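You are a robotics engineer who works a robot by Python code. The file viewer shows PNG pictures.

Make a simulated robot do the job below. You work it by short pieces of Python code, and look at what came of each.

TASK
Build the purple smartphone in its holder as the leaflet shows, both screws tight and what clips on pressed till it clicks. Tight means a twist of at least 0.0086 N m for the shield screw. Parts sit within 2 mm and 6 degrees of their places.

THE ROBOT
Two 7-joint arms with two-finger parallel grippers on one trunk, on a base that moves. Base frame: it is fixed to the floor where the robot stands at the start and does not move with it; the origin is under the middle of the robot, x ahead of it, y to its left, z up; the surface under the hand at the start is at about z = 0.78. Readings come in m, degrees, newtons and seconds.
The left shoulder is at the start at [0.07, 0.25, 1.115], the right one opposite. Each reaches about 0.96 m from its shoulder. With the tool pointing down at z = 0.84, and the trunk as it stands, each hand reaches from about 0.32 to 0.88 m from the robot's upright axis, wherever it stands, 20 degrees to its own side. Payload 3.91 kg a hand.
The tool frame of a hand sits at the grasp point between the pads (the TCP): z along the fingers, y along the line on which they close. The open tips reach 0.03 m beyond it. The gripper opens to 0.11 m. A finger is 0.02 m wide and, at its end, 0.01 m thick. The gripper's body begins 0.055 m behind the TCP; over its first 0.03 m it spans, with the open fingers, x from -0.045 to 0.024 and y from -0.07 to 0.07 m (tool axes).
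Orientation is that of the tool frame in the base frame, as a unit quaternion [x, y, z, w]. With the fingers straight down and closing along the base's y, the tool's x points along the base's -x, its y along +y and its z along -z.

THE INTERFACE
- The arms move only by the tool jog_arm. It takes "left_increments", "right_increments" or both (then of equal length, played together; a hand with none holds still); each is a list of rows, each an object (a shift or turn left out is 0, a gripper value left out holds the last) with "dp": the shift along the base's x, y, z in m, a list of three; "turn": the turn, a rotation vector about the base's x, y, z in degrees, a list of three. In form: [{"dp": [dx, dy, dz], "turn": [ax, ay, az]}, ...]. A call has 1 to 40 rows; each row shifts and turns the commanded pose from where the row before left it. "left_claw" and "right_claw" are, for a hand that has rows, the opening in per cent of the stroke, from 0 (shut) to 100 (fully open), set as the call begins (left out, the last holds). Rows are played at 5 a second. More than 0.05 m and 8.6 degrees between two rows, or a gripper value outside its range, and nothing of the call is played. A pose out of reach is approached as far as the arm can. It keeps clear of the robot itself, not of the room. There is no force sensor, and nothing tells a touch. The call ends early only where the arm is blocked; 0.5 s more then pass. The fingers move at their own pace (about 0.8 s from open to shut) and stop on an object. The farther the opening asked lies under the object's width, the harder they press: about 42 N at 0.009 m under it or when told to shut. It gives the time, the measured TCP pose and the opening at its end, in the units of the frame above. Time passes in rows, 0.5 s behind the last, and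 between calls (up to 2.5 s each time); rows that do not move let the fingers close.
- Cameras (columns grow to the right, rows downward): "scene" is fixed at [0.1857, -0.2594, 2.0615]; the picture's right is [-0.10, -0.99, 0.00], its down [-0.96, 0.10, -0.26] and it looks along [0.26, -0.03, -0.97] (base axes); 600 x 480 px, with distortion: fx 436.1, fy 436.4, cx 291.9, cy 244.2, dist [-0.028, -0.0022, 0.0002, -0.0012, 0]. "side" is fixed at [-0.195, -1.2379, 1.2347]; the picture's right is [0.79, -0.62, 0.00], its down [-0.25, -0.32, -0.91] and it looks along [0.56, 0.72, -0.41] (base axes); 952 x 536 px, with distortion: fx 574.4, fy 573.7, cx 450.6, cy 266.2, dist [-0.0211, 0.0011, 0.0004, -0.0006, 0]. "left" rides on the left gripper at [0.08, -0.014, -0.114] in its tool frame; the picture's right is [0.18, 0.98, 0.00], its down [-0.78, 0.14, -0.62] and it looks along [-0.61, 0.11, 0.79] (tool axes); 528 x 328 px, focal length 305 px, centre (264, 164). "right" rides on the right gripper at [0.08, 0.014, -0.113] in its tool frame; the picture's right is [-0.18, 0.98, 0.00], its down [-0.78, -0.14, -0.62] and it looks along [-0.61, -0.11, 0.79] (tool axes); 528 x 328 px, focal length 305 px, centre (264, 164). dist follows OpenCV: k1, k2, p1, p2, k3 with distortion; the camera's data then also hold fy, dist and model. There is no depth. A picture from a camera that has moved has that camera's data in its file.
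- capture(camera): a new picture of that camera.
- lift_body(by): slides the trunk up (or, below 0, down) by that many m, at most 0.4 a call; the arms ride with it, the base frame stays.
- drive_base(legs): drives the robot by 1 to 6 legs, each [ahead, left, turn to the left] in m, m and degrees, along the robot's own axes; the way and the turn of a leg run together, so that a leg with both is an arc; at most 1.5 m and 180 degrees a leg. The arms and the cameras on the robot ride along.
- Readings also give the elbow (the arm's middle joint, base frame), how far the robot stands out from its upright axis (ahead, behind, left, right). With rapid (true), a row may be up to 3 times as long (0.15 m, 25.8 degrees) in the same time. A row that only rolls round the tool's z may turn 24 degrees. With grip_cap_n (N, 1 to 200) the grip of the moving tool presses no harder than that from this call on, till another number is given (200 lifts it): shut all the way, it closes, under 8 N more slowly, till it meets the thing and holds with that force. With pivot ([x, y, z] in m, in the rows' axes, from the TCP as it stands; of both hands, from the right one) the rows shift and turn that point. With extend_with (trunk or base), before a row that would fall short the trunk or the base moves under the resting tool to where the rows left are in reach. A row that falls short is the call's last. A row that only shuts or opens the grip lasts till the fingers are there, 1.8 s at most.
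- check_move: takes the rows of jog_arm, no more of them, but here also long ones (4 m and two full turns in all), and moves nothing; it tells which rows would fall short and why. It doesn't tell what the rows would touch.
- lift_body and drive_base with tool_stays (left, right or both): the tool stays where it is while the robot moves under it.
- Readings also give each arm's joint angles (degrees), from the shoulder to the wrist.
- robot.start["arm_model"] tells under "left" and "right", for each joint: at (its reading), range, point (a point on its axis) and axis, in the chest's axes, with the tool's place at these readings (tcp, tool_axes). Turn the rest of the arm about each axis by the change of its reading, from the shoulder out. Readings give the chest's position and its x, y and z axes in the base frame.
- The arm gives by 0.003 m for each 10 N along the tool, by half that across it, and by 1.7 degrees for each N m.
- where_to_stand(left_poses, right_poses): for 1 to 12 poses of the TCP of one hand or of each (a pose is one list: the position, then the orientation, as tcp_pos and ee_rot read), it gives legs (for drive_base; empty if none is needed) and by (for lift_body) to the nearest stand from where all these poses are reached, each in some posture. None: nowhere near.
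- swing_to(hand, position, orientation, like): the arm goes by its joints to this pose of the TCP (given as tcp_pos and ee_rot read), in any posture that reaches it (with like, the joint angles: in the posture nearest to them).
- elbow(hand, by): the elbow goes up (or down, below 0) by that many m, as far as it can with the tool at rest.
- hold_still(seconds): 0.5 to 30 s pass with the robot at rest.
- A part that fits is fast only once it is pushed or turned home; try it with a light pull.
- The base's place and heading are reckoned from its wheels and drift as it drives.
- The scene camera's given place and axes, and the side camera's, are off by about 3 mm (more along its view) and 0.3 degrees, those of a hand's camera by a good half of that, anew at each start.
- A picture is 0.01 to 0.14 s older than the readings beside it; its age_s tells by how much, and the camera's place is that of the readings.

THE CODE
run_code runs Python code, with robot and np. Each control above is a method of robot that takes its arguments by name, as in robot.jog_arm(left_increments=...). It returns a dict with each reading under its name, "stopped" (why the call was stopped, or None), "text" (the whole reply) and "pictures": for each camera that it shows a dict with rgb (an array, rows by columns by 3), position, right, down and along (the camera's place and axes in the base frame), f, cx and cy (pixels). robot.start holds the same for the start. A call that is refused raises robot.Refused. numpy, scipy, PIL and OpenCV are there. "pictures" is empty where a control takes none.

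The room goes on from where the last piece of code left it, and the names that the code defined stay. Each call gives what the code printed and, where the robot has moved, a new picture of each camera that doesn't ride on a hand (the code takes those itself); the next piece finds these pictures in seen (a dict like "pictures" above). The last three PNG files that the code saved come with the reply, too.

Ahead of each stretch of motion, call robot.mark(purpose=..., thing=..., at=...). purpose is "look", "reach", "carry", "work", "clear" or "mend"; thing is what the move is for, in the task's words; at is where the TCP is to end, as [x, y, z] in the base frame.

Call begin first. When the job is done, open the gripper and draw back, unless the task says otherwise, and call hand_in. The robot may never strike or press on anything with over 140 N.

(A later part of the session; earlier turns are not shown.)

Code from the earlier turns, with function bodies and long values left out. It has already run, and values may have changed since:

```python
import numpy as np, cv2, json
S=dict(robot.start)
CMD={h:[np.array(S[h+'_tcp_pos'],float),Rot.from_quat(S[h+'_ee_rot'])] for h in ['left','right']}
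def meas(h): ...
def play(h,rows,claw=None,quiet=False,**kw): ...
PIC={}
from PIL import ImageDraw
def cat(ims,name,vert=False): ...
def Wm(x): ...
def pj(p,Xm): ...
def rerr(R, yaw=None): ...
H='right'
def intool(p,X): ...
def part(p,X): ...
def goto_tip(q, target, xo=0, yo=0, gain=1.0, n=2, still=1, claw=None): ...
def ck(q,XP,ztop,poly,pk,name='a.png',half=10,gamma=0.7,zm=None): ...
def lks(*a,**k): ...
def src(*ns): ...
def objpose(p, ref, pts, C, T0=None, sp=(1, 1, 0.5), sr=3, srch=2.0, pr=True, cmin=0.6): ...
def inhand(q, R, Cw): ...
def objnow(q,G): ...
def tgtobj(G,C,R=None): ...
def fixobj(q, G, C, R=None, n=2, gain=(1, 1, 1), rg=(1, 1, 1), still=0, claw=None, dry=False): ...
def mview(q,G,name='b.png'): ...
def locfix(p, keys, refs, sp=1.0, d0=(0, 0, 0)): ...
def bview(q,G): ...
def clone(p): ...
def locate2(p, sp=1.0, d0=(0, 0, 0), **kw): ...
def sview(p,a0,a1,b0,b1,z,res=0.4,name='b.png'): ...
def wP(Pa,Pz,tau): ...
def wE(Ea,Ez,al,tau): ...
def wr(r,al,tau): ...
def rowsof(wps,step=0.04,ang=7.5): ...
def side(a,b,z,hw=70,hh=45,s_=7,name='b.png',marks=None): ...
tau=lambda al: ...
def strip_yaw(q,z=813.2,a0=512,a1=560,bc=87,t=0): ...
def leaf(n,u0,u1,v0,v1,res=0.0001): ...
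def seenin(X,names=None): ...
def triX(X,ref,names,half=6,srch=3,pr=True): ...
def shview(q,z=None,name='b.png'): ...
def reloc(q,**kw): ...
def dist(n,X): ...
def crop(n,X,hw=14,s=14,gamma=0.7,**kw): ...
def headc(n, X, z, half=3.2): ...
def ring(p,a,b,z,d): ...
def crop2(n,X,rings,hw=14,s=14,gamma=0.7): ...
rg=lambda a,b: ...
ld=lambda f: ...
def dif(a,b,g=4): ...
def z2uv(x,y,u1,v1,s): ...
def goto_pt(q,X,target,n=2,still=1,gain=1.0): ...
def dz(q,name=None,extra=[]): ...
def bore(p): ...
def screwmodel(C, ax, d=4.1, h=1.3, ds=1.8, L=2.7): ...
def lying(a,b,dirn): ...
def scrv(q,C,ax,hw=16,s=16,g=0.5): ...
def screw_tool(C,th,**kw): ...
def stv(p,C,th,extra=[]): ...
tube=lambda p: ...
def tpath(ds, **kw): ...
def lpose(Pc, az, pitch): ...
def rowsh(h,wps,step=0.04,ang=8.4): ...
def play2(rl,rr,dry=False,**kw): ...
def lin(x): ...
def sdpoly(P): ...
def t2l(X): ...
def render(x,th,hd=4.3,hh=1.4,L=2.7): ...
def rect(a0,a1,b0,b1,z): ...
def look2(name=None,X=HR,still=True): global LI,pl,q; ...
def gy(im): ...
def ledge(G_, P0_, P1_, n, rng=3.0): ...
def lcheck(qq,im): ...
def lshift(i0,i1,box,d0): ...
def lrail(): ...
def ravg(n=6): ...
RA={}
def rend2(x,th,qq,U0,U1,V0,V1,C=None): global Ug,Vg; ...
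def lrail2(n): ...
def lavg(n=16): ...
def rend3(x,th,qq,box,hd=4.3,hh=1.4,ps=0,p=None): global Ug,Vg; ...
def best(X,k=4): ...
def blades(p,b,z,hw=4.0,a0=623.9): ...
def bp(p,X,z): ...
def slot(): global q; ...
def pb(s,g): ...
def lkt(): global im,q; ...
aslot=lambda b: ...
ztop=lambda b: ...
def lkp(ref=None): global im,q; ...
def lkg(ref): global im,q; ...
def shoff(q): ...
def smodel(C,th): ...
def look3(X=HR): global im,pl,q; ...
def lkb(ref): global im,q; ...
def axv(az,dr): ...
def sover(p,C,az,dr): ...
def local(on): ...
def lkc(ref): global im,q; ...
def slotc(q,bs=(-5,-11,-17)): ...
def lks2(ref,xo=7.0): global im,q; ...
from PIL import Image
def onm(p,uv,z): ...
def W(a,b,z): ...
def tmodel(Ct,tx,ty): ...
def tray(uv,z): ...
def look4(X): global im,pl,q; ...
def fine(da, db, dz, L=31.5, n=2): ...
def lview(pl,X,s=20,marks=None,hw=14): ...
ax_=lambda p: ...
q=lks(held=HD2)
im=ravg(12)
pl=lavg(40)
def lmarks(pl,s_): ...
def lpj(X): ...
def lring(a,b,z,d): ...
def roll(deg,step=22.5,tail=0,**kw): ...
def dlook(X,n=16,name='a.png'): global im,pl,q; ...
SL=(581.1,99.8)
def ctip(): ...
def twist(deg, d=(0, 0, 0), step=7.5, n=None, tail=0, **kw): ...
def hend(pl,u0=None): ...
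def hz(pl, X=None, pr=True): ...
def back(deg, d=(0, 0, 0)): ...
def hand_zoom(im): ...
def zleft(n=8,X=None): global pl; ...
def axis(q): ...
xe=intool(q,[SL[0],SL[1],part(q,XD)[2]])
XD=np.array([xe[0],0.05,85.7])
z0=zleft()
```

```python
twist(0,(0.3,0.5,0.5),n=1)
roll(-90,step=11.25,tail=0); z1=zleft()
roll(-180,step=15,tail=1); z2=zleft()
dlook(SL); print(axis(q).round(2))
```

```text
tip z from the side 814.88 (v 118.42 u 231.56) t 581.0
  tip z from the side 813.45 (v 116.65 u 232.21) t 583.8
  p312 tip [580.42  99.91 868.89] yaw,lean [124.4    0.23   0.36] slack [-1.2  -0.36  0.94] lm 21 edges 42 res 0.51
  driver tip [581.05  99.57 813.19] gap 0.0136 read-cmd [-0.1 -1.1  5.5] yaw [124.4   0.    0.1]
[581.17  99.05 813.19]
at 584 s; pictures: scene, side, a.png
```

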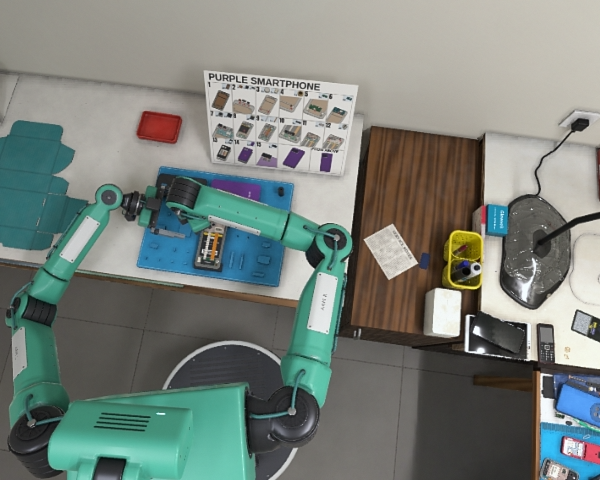

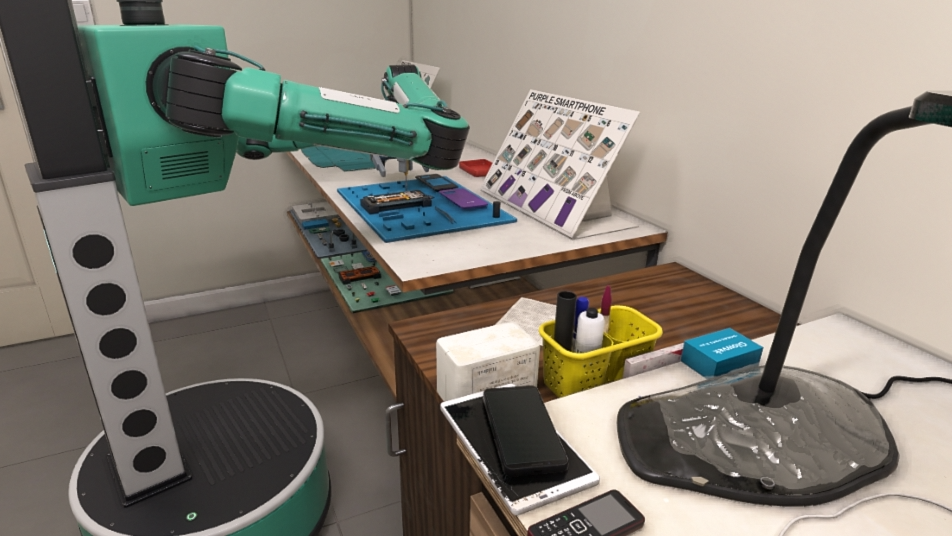

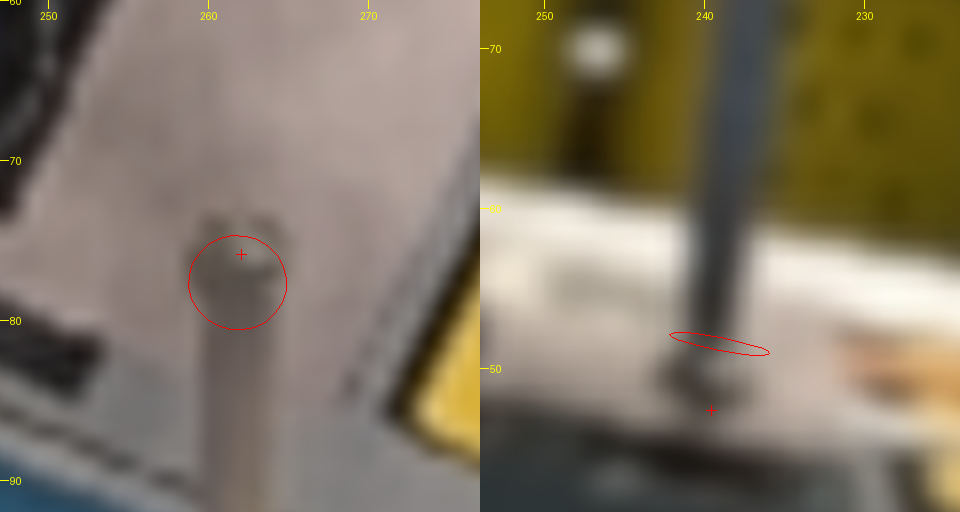

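```python
xe=intool(q,[SL[0],SL[1],part(q,XD)[2]]); print(xe); XD=np.array([xe[0],0.05,85.7]); WAND=np.array([XD[0]-1.3,-0.2])
twist(0,(0,0,2.8),n=2); roll(270,tail=1)
dlook(SL,n=24); zleft(); print(axis(q).round(2))
```

```text
[ 0.6419 -0.1202 85.7016]
  p313 tip [581.56 100.67 871.5 ] yaw,lean [34.8  -0.07 -0.02] slack [-0.05  0.4   0.75] lm 10 edges 24 res 0.42
  driver tip [580.94 100.33 815.8 ] gap 0.0136 read-cmd [-1.  -0.1  3.7] yaw [34.7  0.  -0.1]
  tip z from the side 816.28 (v 120.01 u 230.04) t 588.2
[580.29 100.12 815.8 ]
at 588 s; pictures: scene, side, a.png
```

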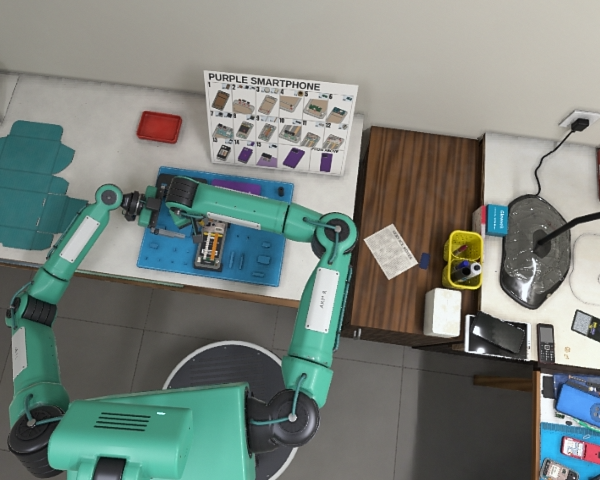

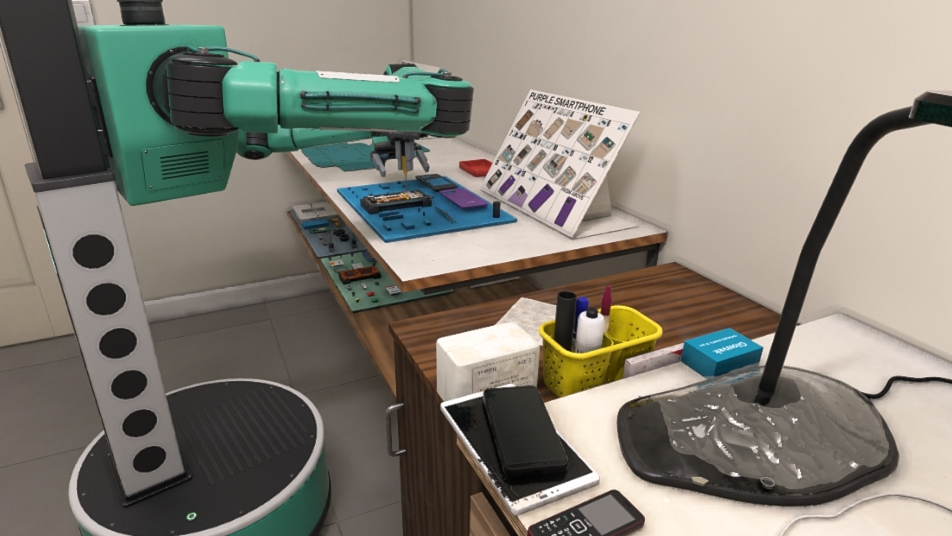

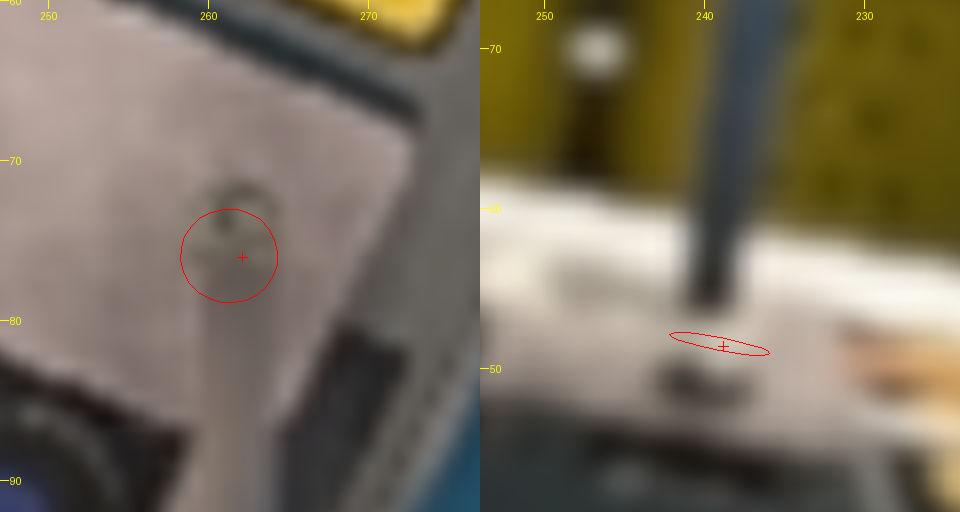

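```python
def chev(im):
    # apex of the handle's yellow/black border: its column tells a twist of the handle in the grip
    g=im.astype(float); y=((g[...,0]+g[...,1])/2-g[...,2]); us=np.arange(248,271); vs=[]
    for u in us:
        c=y[132:158,u]; th=0.5*(np.median(c[:5])+np.median(c[-4:])); k=np.argmax(c<th); vs.append(132+k-1+(c[k-1]-th)/(c[k-1]-c[k]+1e-9))
    vs=np.array(vs); k=vs.argmin(); l=np.polyfit(us[1:max(k-1,4)],vs[1:max(k-1,4)],1); r_=np.polyfit(us[min(k+2,18):-1],vs[min(k+2,18):-1],1); u=(r_[1]-l[1])/(l[0]-r_[0]); return np.array([u,np.polyval(l,u)])
print([chev(RA[k]).round(2) for k in ('p300','p303','p305','p309','p312','p313')])
def st(X=None):
    z=zleft(6,X); c=chev(ravg(3)); print('     yaw %.0f gap %.1f chevron'%(rerr(CMD[H][1])[0],S['right_finger_gap']*1000),c.round(2),'lag',round(((meas(H)[1]*CMD[H][1].inv()).as_rotvec(degrees=True))[2],2)); return z,c
twist(0,(0,-0.05,-4.6),n=4,tail=1)
z0,c0=st()
if z0<813.9:
    for i in range(6):
        roll(-45,step=15); z,c=st()
        if abs(c[0]-c0[0])>0.8 or S['right_finger_gap']>0.0141 or z>z0+0.5: break
dlook(SL);
```

```text
[array([257.52, 141.59]), array([257.61, 141.55]), array([257.68, 141.78]), array([257.69, 141.93]), array([257.79, 142.08]), array([257.86, 142.07])]
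  tip z from the side 814.50 (v 117.96 u 231.80) t 589.3
     yaw 35 gap 13.6 chevron [257.86 142.09] lag -0.47
  p314 tip [581.99 100.16 870.3 ] yaw,lean [34.78  0.03  0.01] slack [ 0.37 -0.06  4.14] lm 10 edges 24 res 0.43
  driver tip [581.46  99.85 814.6 ] gap 0.0136 read-cmd [-0.5  0.   8.5] yaw [34.5  0.1 -0.2]
at 590 s; pictures: scene, side, a.png
```

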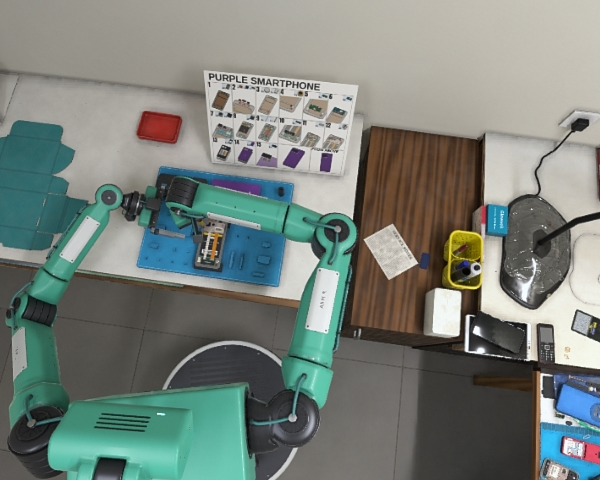

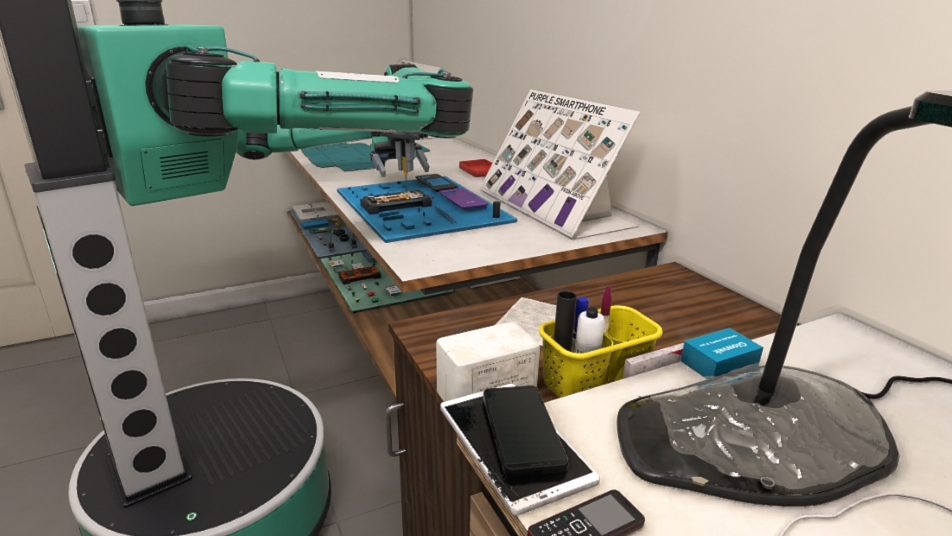

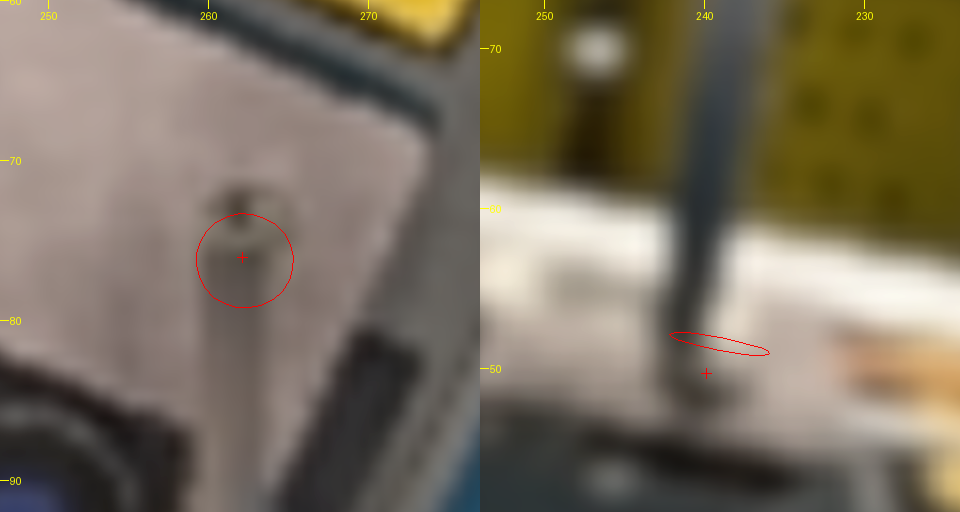

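```python
twist(0,(-0.8,-0.2,1.6),n=2)
zs=[]
for i in range(6):
    roll(-45,step=15); z,c=st(); zs.append(z)
    if abs(c[0]-c0[0])>0.8 or S['right_finger_gap']>0.0141: break
dlook(SL);
```

```text
tip z from the side 814.51 (v 117.77 u 230.50) t 591.4
     yaw -10 gap 13.6 chevron [257.54 142.28] lag 0.03
  tip z from the side 814.57 (v 117.86 u 230.58) t 592.4
     yaw -55 gap 13.6 chevron [257.75 142.36] lag -0.17
  tip z from the side 814.51 (v 117.94 u 231.56) t 593.4
     yaw -100 gap 13.6 chevron [257.69 142.2 ] lag -0.03
  tip z from the side 814.43 (v 117.87 u 231.81) t 594.5
     yaw -145 gap 13.6 chevron [257.84 142.23] lag 0.0
  tip z from the side 814.31 (v 117.72 u 231.82) t 595.5
     yaw 170 gap 13.6 chevron [257.88 142.28] lag 0.01
  tip z from the side 814.27 (v 117.65 u 231.72) t 596.4
     yaw 125 gap 13.6 chevron [257.8  142.16] lag -0.01
  p315 tip [579.92  99.89 869.6 ] yaw,lean [124.81   0.46   0.56] slack [-0.89 -0.13  1.85] lm 21 edges 42 res 0.51
  driver tip [580.7   99.88 813.9 ] gap 0.0136 read-cmd [-0.6  0.4  6.2] yaw [124.8   0.3   0.1]
at 597 s; pictures: scene, side, a.png
```

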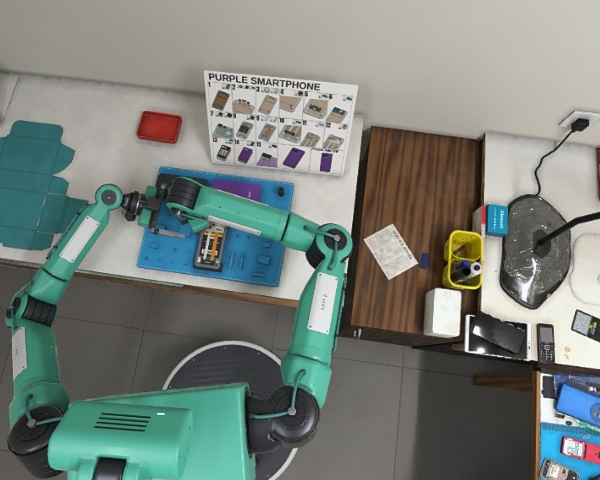

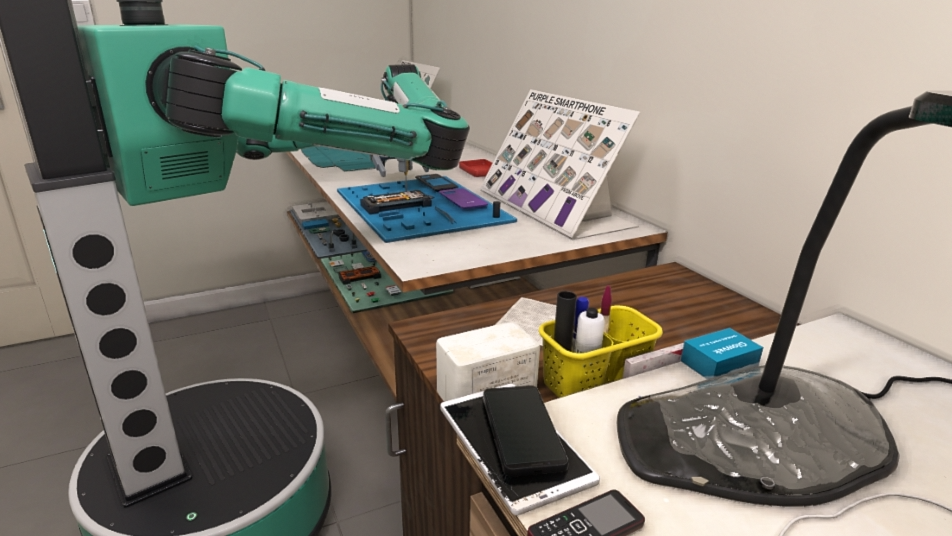

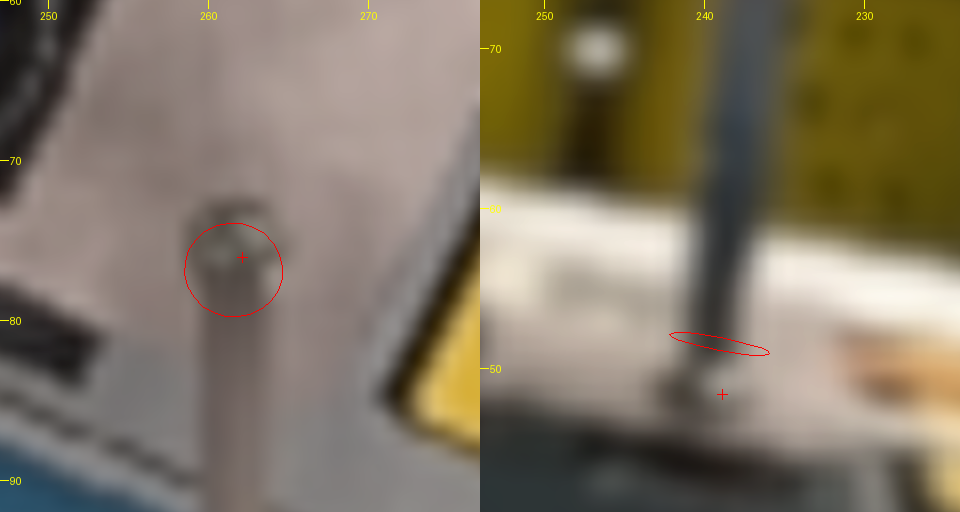

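```python
twist(0,(0,0,4.6),n=2,tail=1)
dlook(SL,n=40); zleft()
def headtop(q,im,X,z,half=3.5,res=0.02,yaw=None,gamma=1.0):
    # the head seen from straight above, in the mat's axes (up = +a)
    g=np.arange(half,-half,-res); Aa,Bb=np.meshgrid(X[0]+g,X[1]+g,indexing='ij'); uv=pj(q,np.stack([Aa,Bb,np.full(Aa.shape,z)],-1)).astype('f4')
    o=cv2.remap(im,uv[...,0]-0.5,uv[...,1]-0.5,cv2.INTER_CUBIC).astype(float).mean(-1); lo,hi=np.percentile(o,[0.2,99.8]); I=Image.fromarray((np.clip((o-lo)/(hi-lo),0,1)**gamma*255).astype('u1')).convert('RGB')
    D=ImageDraw.Draw(I); c=len(g)/2; r_=2.05/res; D.ellipse([c-r_,c-r_,c+r_,c+r_],outline=(255,0,0)); return I
cat([headtop(PIC['p299'],ravg(1) if False else PIC['p299']['rgb'],SL,815.7),headtop(PIC['p306'],RA['p306'],SL,815.3),headtop(q,im,SL,814.2)],'b.png');
```

```text
p316 tip [580.24  99.55 872.84] yaw,lean [124.85   0.36   0.54] slack [-0.57 -0.47  0.49] lm 21 edges 43 res 0.48
  driver tip [580.91  99.52 817.14] gap 0.0136 read-cmd [ 0.4 -0.5  5.4] yaw [124.8   0.3   0.1]
  tip z from the side 817.95 (v 122.33 u 231.00) t 598.1
at 598 s; pictures: scene, side, a.png, b.png
```

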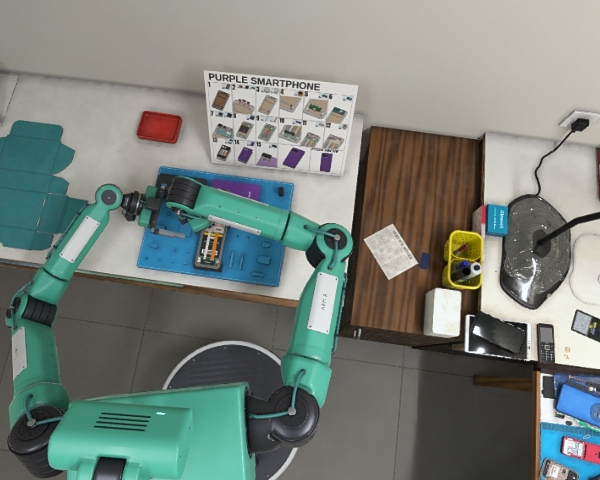

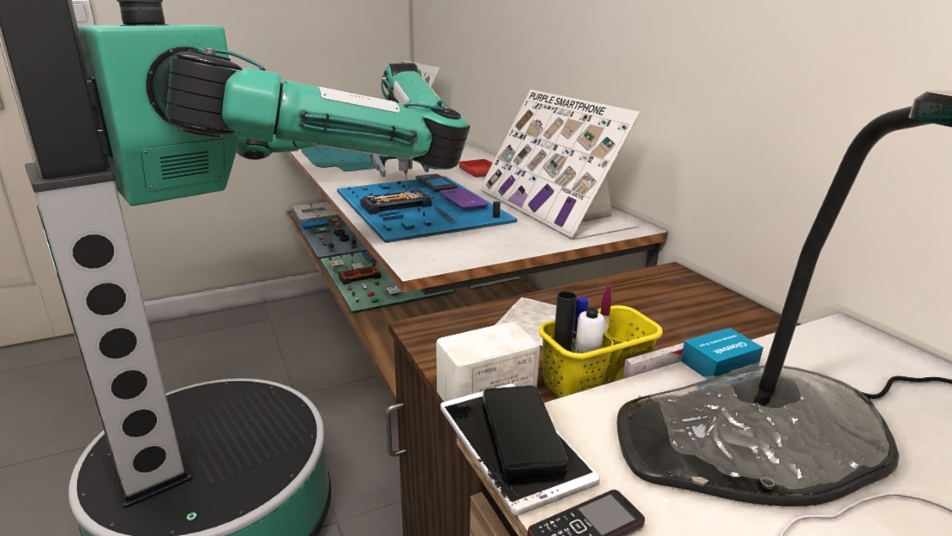

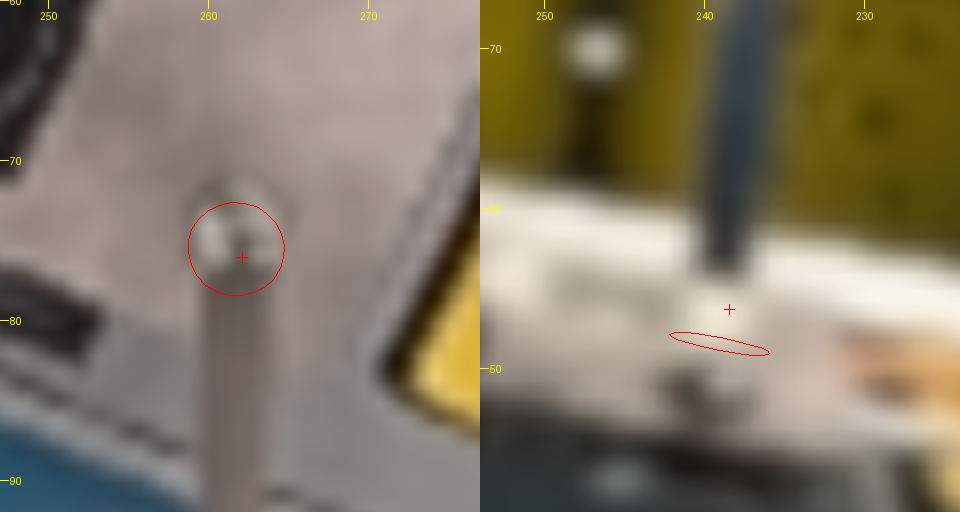

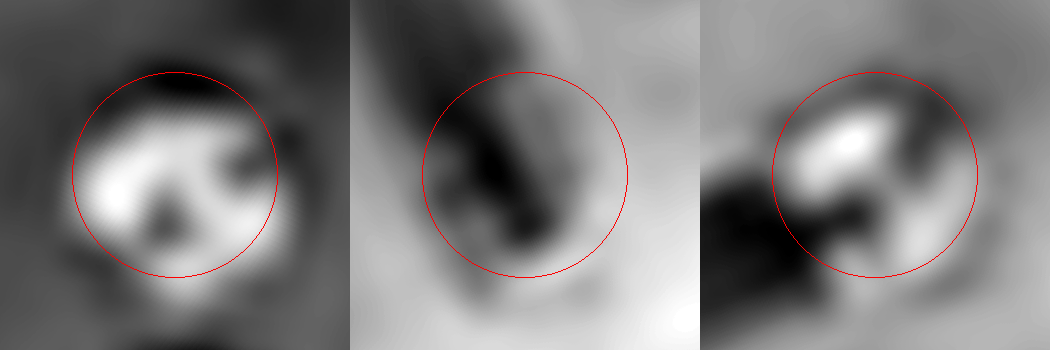

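```python
roll(282); twist(0,(0.35,0.0,-2.3),n=2,tail=1)
dlook(SL,n=30); zleft()
def ushaft(pl,X=SL):
    u,v=lpj([X[0],X[1],819.5]); u=int(round(u)); v=int(round(v)); g=pl['rgb'].astype(float).sum(-1); o=[]
    for r_ in (v-1,v):
        row=g[r_,u-6:u+7]; w_=np.clip(np.percentile(row,85)*0.85-row,0,None); uu=u-6+(w_*np.arange(13)).sum()/w_.sum()+0.5; o.append(uu+(r_+0.5-lpj([X[0],X[1],814.3])[1])*0.14)
    return np.mean(o)
for k in ('p302','p303','p305','p307','p308','p309','p310','p311','p312','p313','p314','p315',q['name']): print(k,round(ushaft(PIC['l_'+k]),2),end='; ')
print(lpj([SL[0],SL[1],814.3]))
```

```text
p317 tip [581.55  99.9  870.98] yaw,lean [46.76  0.07  0.19] slack [ 0.39 -0.12  0.93] lm 11 edges 24 res 0.31
  driver tip [581.14  99.65 815.28] gap 0.0136 read-cmd [-0.1  0.1  5.2] yaw [46.7  0.4 -0. ]
  tip z from the side 815.66 (v 119.24 u 230.29) t 602.6
p302 240.15; p303 240.19; p305 240.07; p307 240.15; p308 240.07; p309 240.58; p310 240.9; p311 240.99; p312 240.76; p313 241.08; p314 242.19; p315 240.58; p317 241.15; [239.3692  49.0884]
at 603 s; pictures: scene, side, a.png
```

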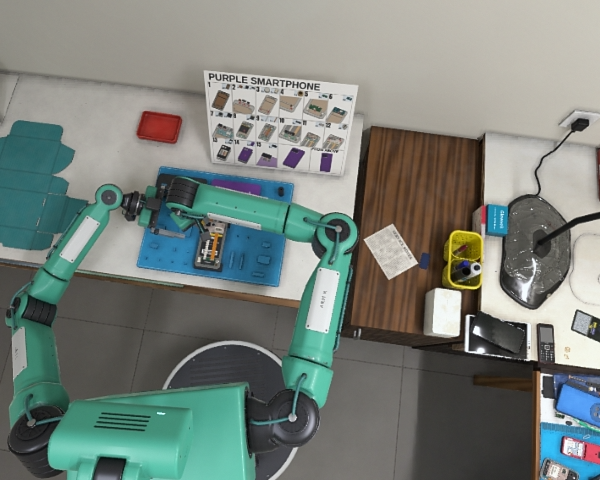

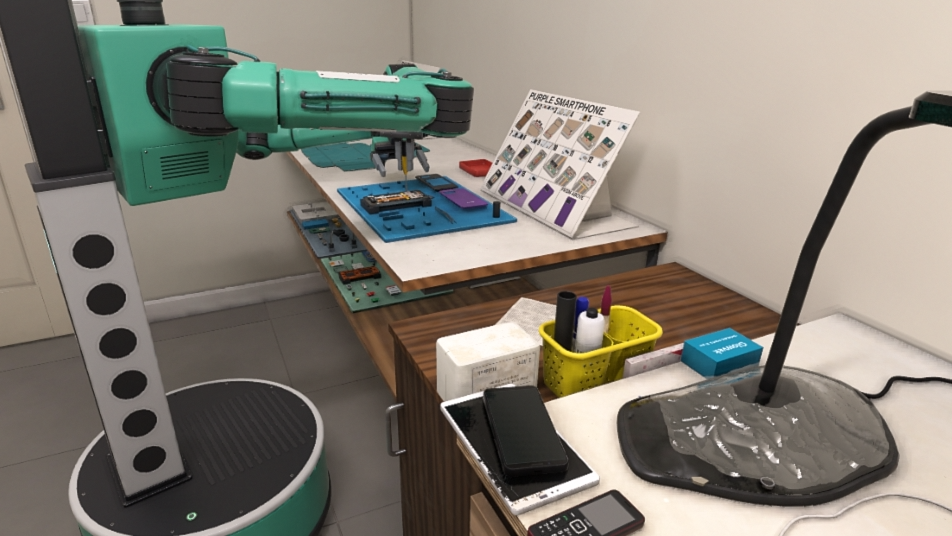

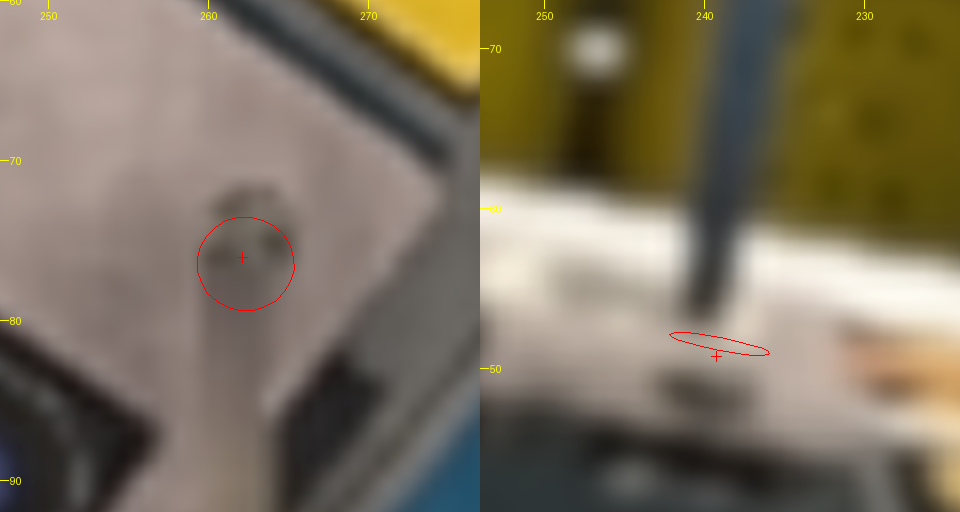

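```python
twist(0,(-0.5,0.25,0),n=1,tail=1)
dlook(SL,n=30); zleft(); print(ushaft(pl))
```

```text
p318 tip [581.41 100.44 871.06] yaw,lean [46.8   0.07  0.06] slack [0.75 0.17 1.01] lm 10 edges 24 res 0.25
  driver tip [581.   100.06 815.36] gap 0.0136 read-cmd [0.3 0.2 5.2] yaw [46.7  0.4 -0. ]
  tip z from the side 815.69 (v 119.26 u 230.26) t 603.6
241.09258043122128
at 604 s; pictures: scene, side, a.png
```

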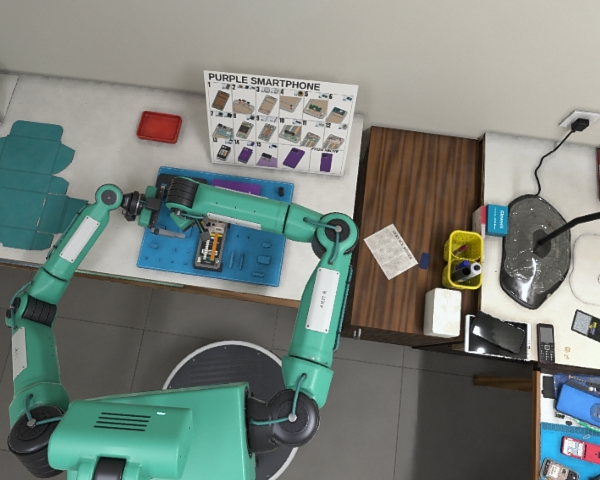

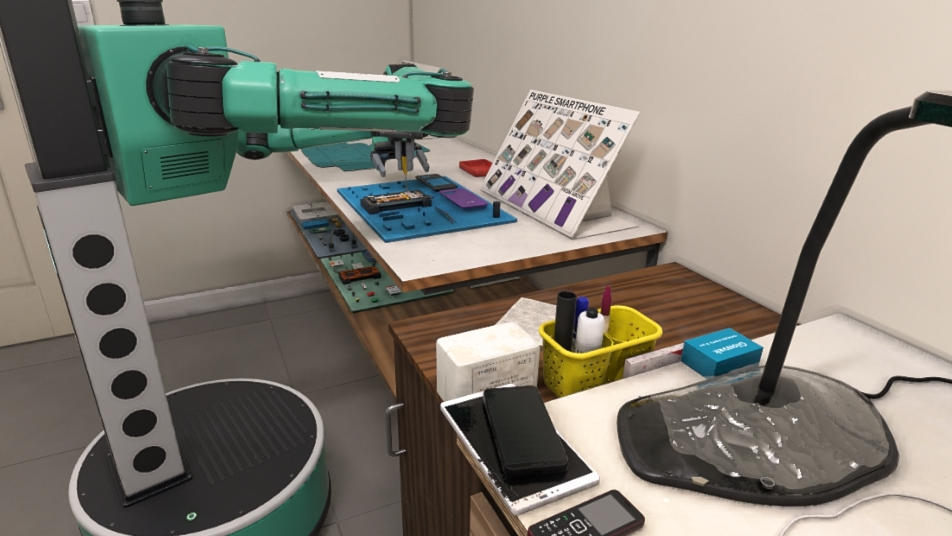

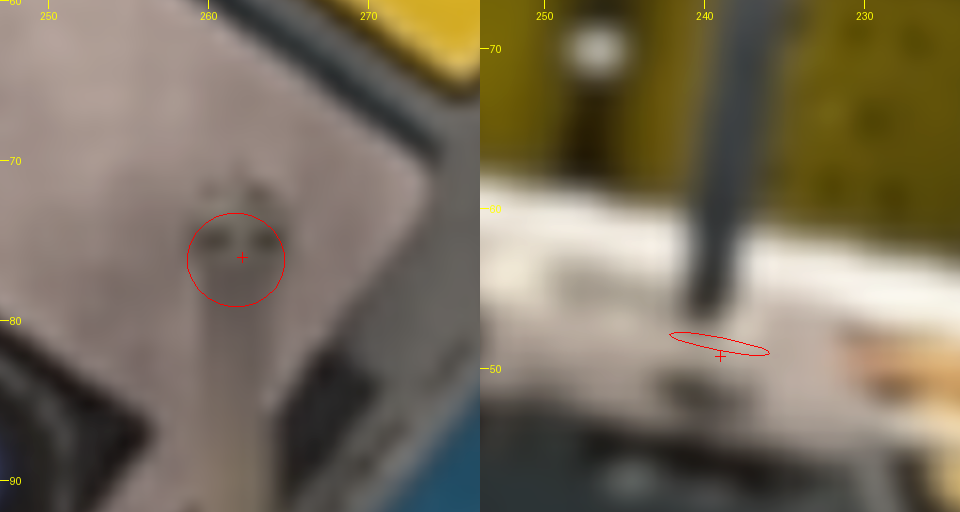

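```python
twist(0,(-0.3,-0.2,-0.5),n=1); twist(0,(0,0,-2.0),n=2,tail=1)
dlook(SL,n=20); zleft(); print(ushaft(pl))
```

```text
p319 tip [580.72 100.28 869.71] yaw,lean [46.79  0.14  0.28] slack [0.36 0.21 2.16] lm 11 edges 24 res 0.4
  driver tip [580.38 100.12 814.01] gap 0.0136 read-cmd [-1.6 -0.   6.4] yaw [46.7  0.5  0. ]
  tip z from the side 814.28 (v 117.32 u 229.49) t 605.3
240.10044151445805
at 605 s; pictures: scene, side, a.png
```

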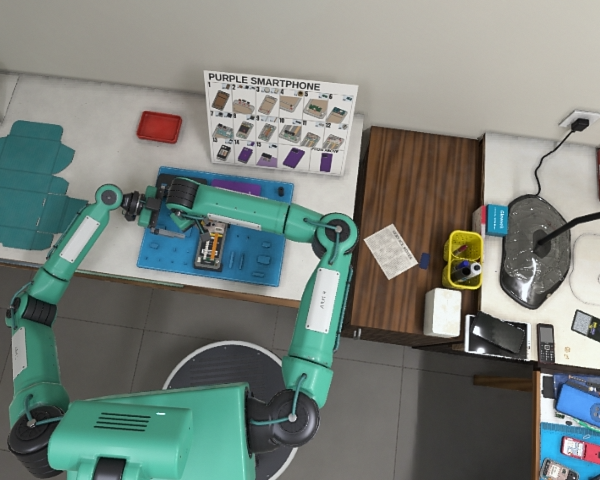

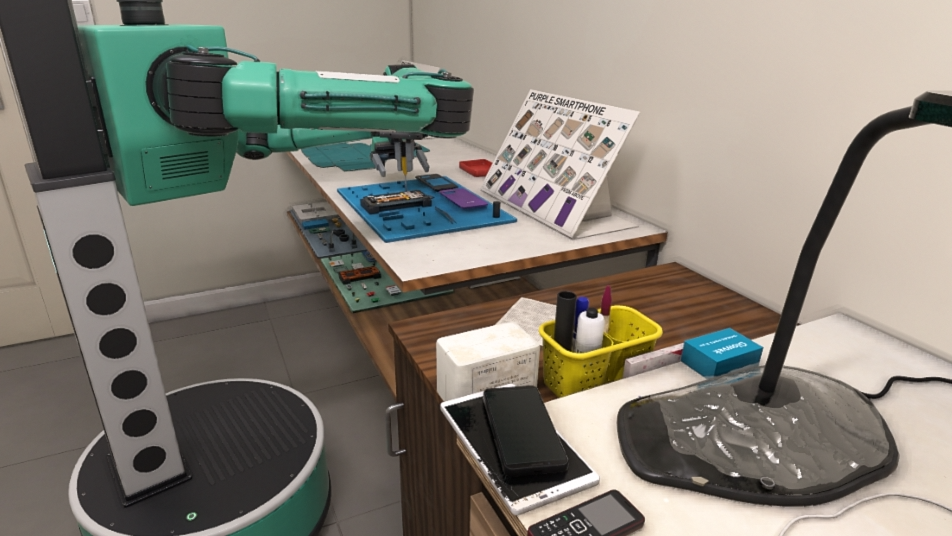

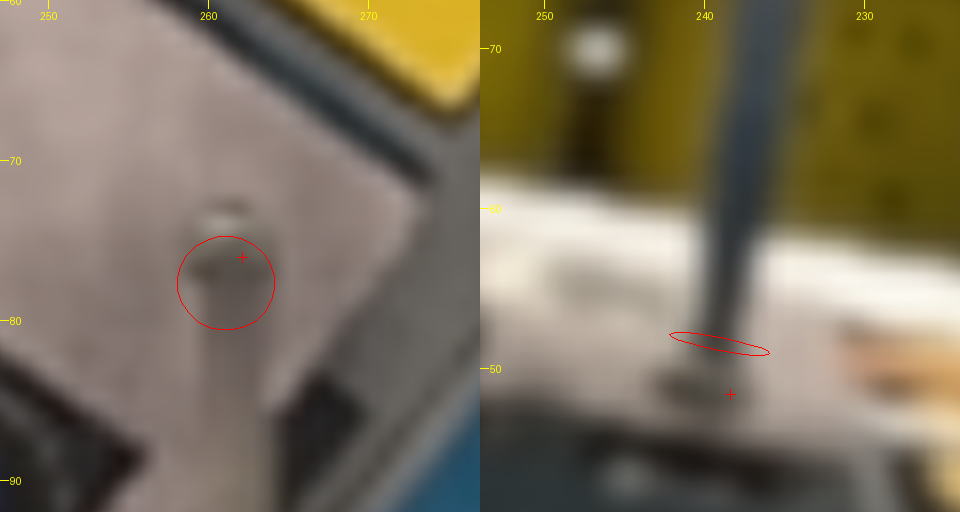

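```python
rows=[{'dp':Wm([0.2,-0.5,0.3]).tolist(),'turn':[0,0,6]},{'dp':[0,0,0],'turn':[0,0,-8]},{'dp':[0,0,0],'turn':[0,0,-8]},{'dp':[0,0,0],'turn':[0,0,8]},{'dp':[0,0,0]}]
play(H,rows,None,True)
dlook(SL,n=20); zleft(); print(ushaft(pl))
```

```text
p320 tip [580.78  99.98 869.79] yaw,lean [44.89 -0.02  0.04] slack [0.22 0.41 1.94] lm 10 edges 25 res 0.31
  driver tip [580.28  99.6  814.09] gap 0.0136 read-cmd [-1.5  0.7  6.6] yaw [44.7  0.2 -0.3]
  tip z from the side 814.15 (v 117.22 u 229.98) t 607.0
240.16821766915749
at 607 s; pictures: scene, side, a.png
```

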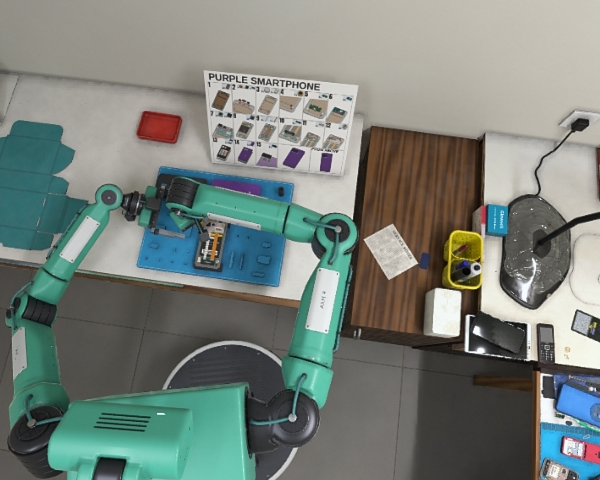

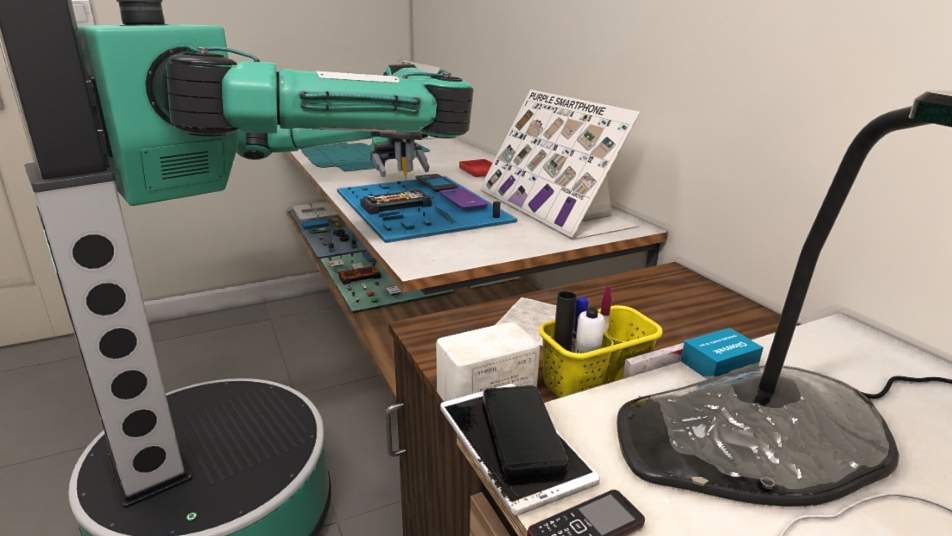

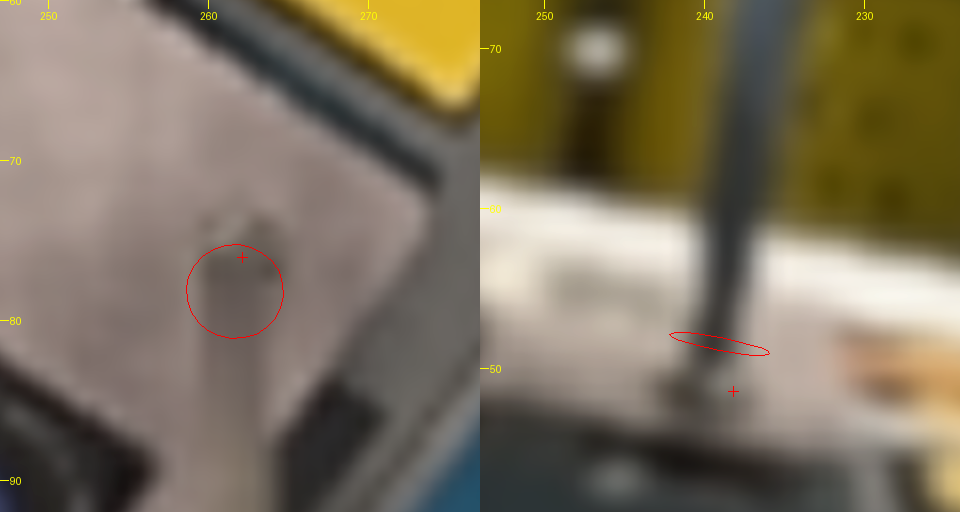

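```python
def wiggle(d,amp=7):
    rows=[{'dp':Wm(d).tolist(),'turn':[0,0,amp]},{'dp':[0,0,0],'turn':[0,0,-amp]},{'dp':[0,0,0],'turn':[0,0,-amp]},{'dp':[0,0,0],'turn':[0,0,amp]},{'dp':[0,0,0]}]
    play(H,rows,None,True)
wiggle((0.4,0.25,-0.3))
dlook(SL,n=20); zleft(); print(ushaft(pl))
```

```text
p321 tip [580.9  100.07 869.78] yaw,lean [44.77  0.    0.08] slack [-0.06  0.25  2.23] lm 10 edges 25 res 0.34
  driver tip [580.41  99.73 814.08] gap 0.0136 read-cmd [-1.9  0.4  6.9] yaw [44.5  0.2 -0.1]
  tip z from the side 814.11 (v 117.16 u 229.96) t 608.8
240.15165033058386
at 609 s; pictures: scene, side, a.png
```

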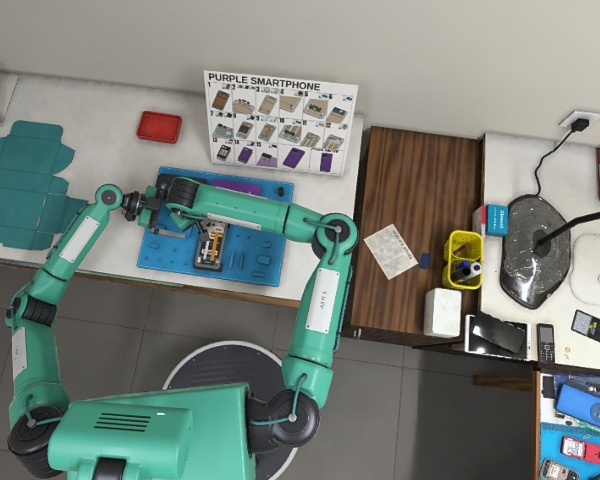

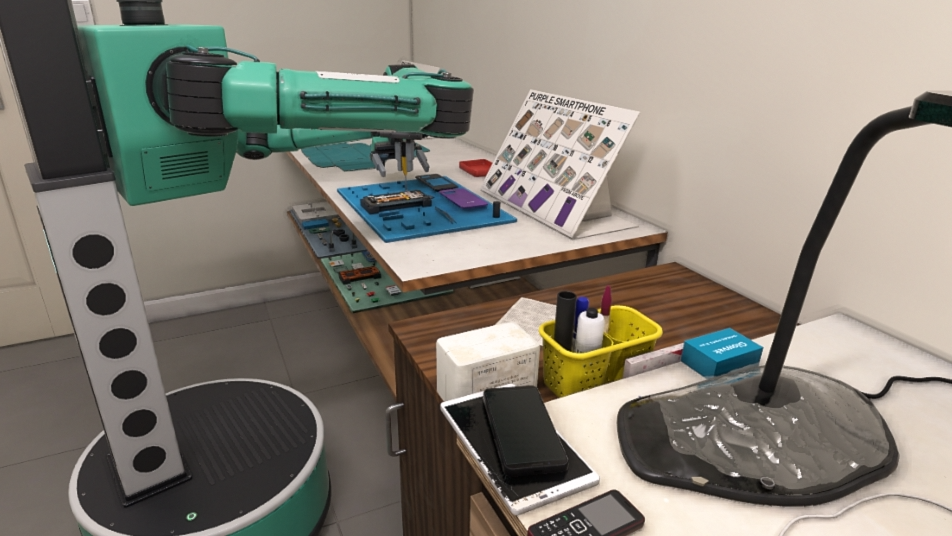

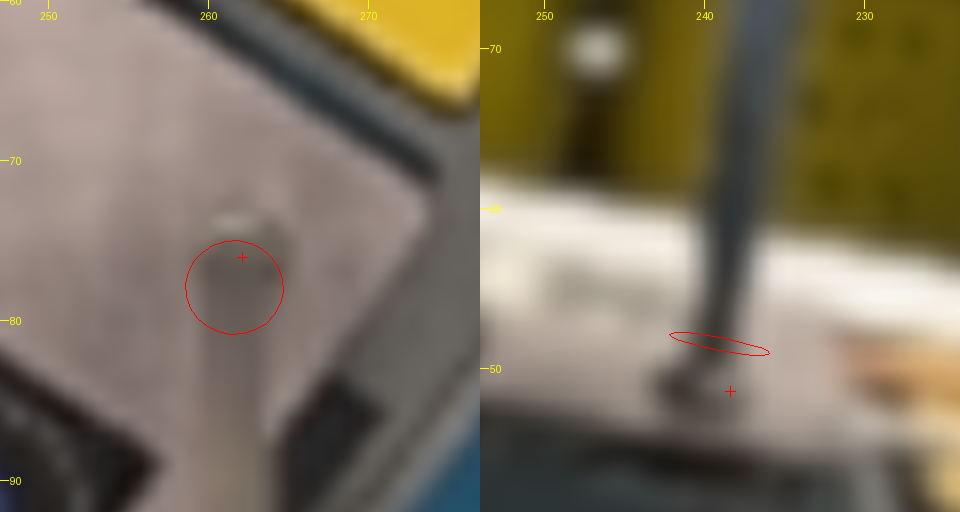

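```python
twist(0,(0.4,0.25,-0.4),n=1,grip_cap_n=5)
z0,c0=st()
for i in range(6):
    roll(-45,step=9); z,c=st(); print('     u',round(ushaft(pl),2))
    if abs(c[0]-c0[0])>0.8 or S['right_finger_gap']>0.0141 or z<813.6: break
dlook(SL);
```

```text
tip z from the side 814.12 (v 117.28 u 230.60) t 609.6
     yaw 45 gap 13.4 chevron [257.95 142.21] lag -0.46
  tip z from the side 813.86 (v 116.89 u 230.27) t 611.1
     yaw -0 gap 13.8 chevron [257.71 142.64] lag -0.21
     u 240.19
  tip z from the side 814.11 (v 117.28 u 230.66) t 612.4
     yaw -45 gap 13.8 chevron [258.01 142.77] lag -0.02
     u 240.16
  tip z from the side 814.17 (v 117.52 u 231.72) t 613.7
     yaw -90 gap 14.1 chevron [257.88 142.66] lag -0.42
     u 240.62
  tip z from the side 814.13 (v 117.60 u 232.54) t 615.0
     yaw -135 gap 13.7 chevron [258.11 142.73] lag -0.24
     u 241.01
  tip z from the side 813.93 (v 117.42 u 233.13) t 616.3
     yaw 180 gap 13.7 chevron [258.09 142.79] lag -0.45
     u 241.43
  tip z from the side 813.89 (v 117.29 u 232.61) t 617.6
     yaw 135 gap 13.7 chevron [258.02 142.65] lag -0.53
     u 241.22
  p322 tip [580.36 100.29 868.83] yaw,lean [134.45  -0.03   0.07] slack [-1.    0.22  1.68] lm 20 edges 42 res 0.43
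  driver tip [580.75  99.86 813.13] gap 0.0137 read-cmd [-0.9  0.2  6. ] yaw [134.5  -0.1  -0.1]
at 618 s; pictures: scene, side, a.png
```

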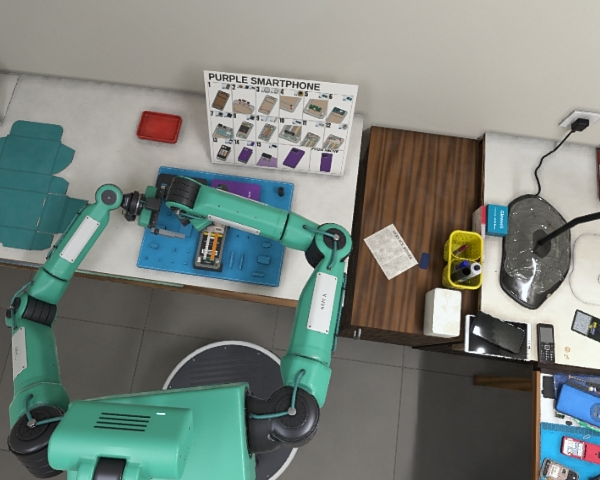

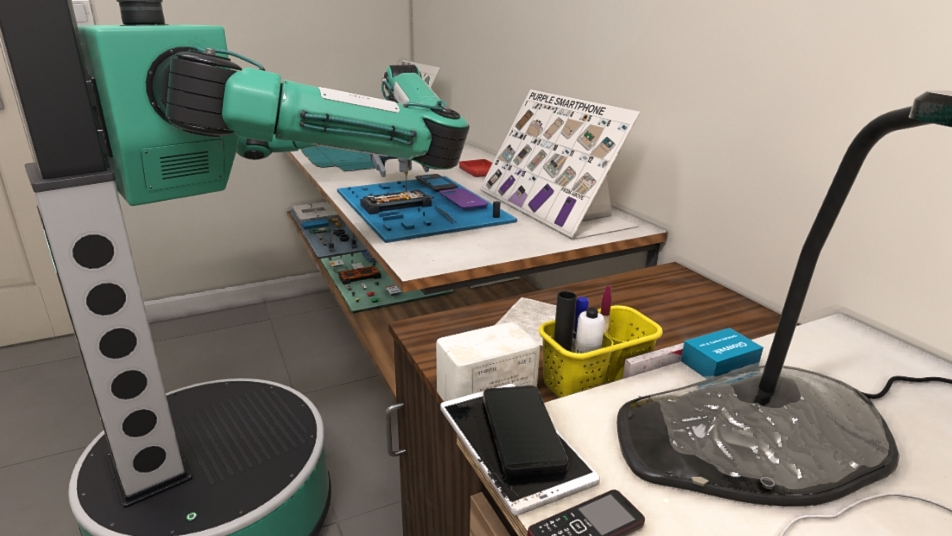

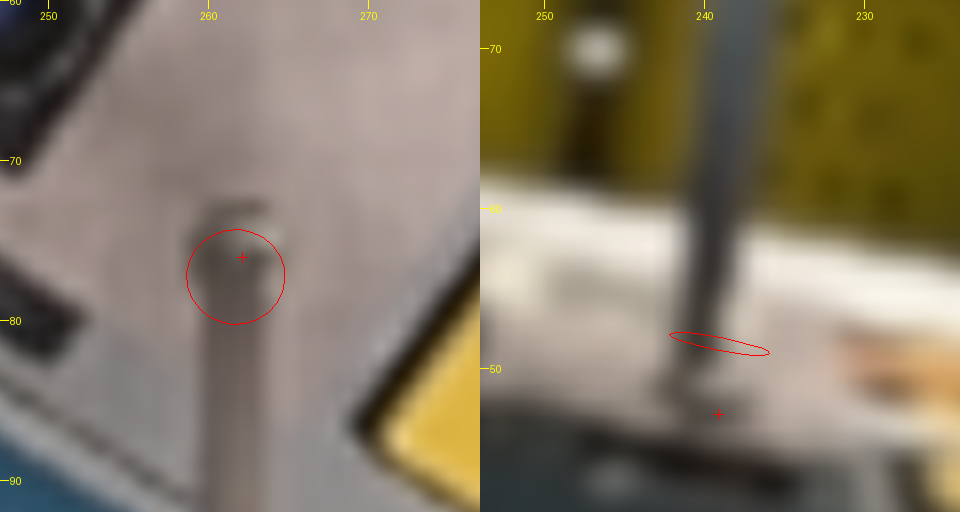

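```python
twist(0,(0,0,5.0),n=2,grip_cap_n=10); roll(67.5,tail=1)
dlook(SL,n=40); zleft(); print(ushaft(pl),chev(im))
def headtop(q,im,X,z,half=3.5,res=0.02,gamma=1.0):
    g=np.arange(half,-half,-res); Aa,Bb=np.meshgrid(X[0]+g,X[1]+g,indexing='ij'); uv=pj(q,np.stack([Aa,Bb,np.full(Aa.shape,z)],-1)).astype('f4')
    o=cv2.remap(im,uv[...,0],uv[...,1],cv2.INTER_CUBIC).astype(float).mean(-1); lo,hi=np.percentile(o,[0.2,99.8]); I=Image.fromarray((np.clip((o-lo)/(hi-lo),0,1)**gamma*255).astype('u1')).convert('RGB')
    D=ImageDraw.Draw(I); c=len(g)/2; r_=2.05/res; D.ellipse([c-r_,c-r_,c+r_,c+r_],outline=(255,0,0)); return I
cat([headtop(PIC['p299'],PIC['p299']['rgb'],SL,815.7),headtop(PIC['p316'],RA['p316'],SL,814.3),headtop(q,im,SL,814.1)],'b.png');
```

```text
p323 tip [580.7   99.81 873.2 ] yaw,lean [-157.55   -0.      0.06] slack [-0.67 -0.26  1.05] lm 10 edges 35 res 0.36
  driver tip [581.31 100.07 817.5 ] gap 0.0136 read-cmd [0.1 0.3 4.5] yaw [-157.7   -0.1   -0. ]
  tip z from the side 818.44 (v 123.20 u 232.62) t 620.5
241.93931144532888 [258.0769 142.8323]
at 620 s; pictures: scene, side, a.png, b.png
```

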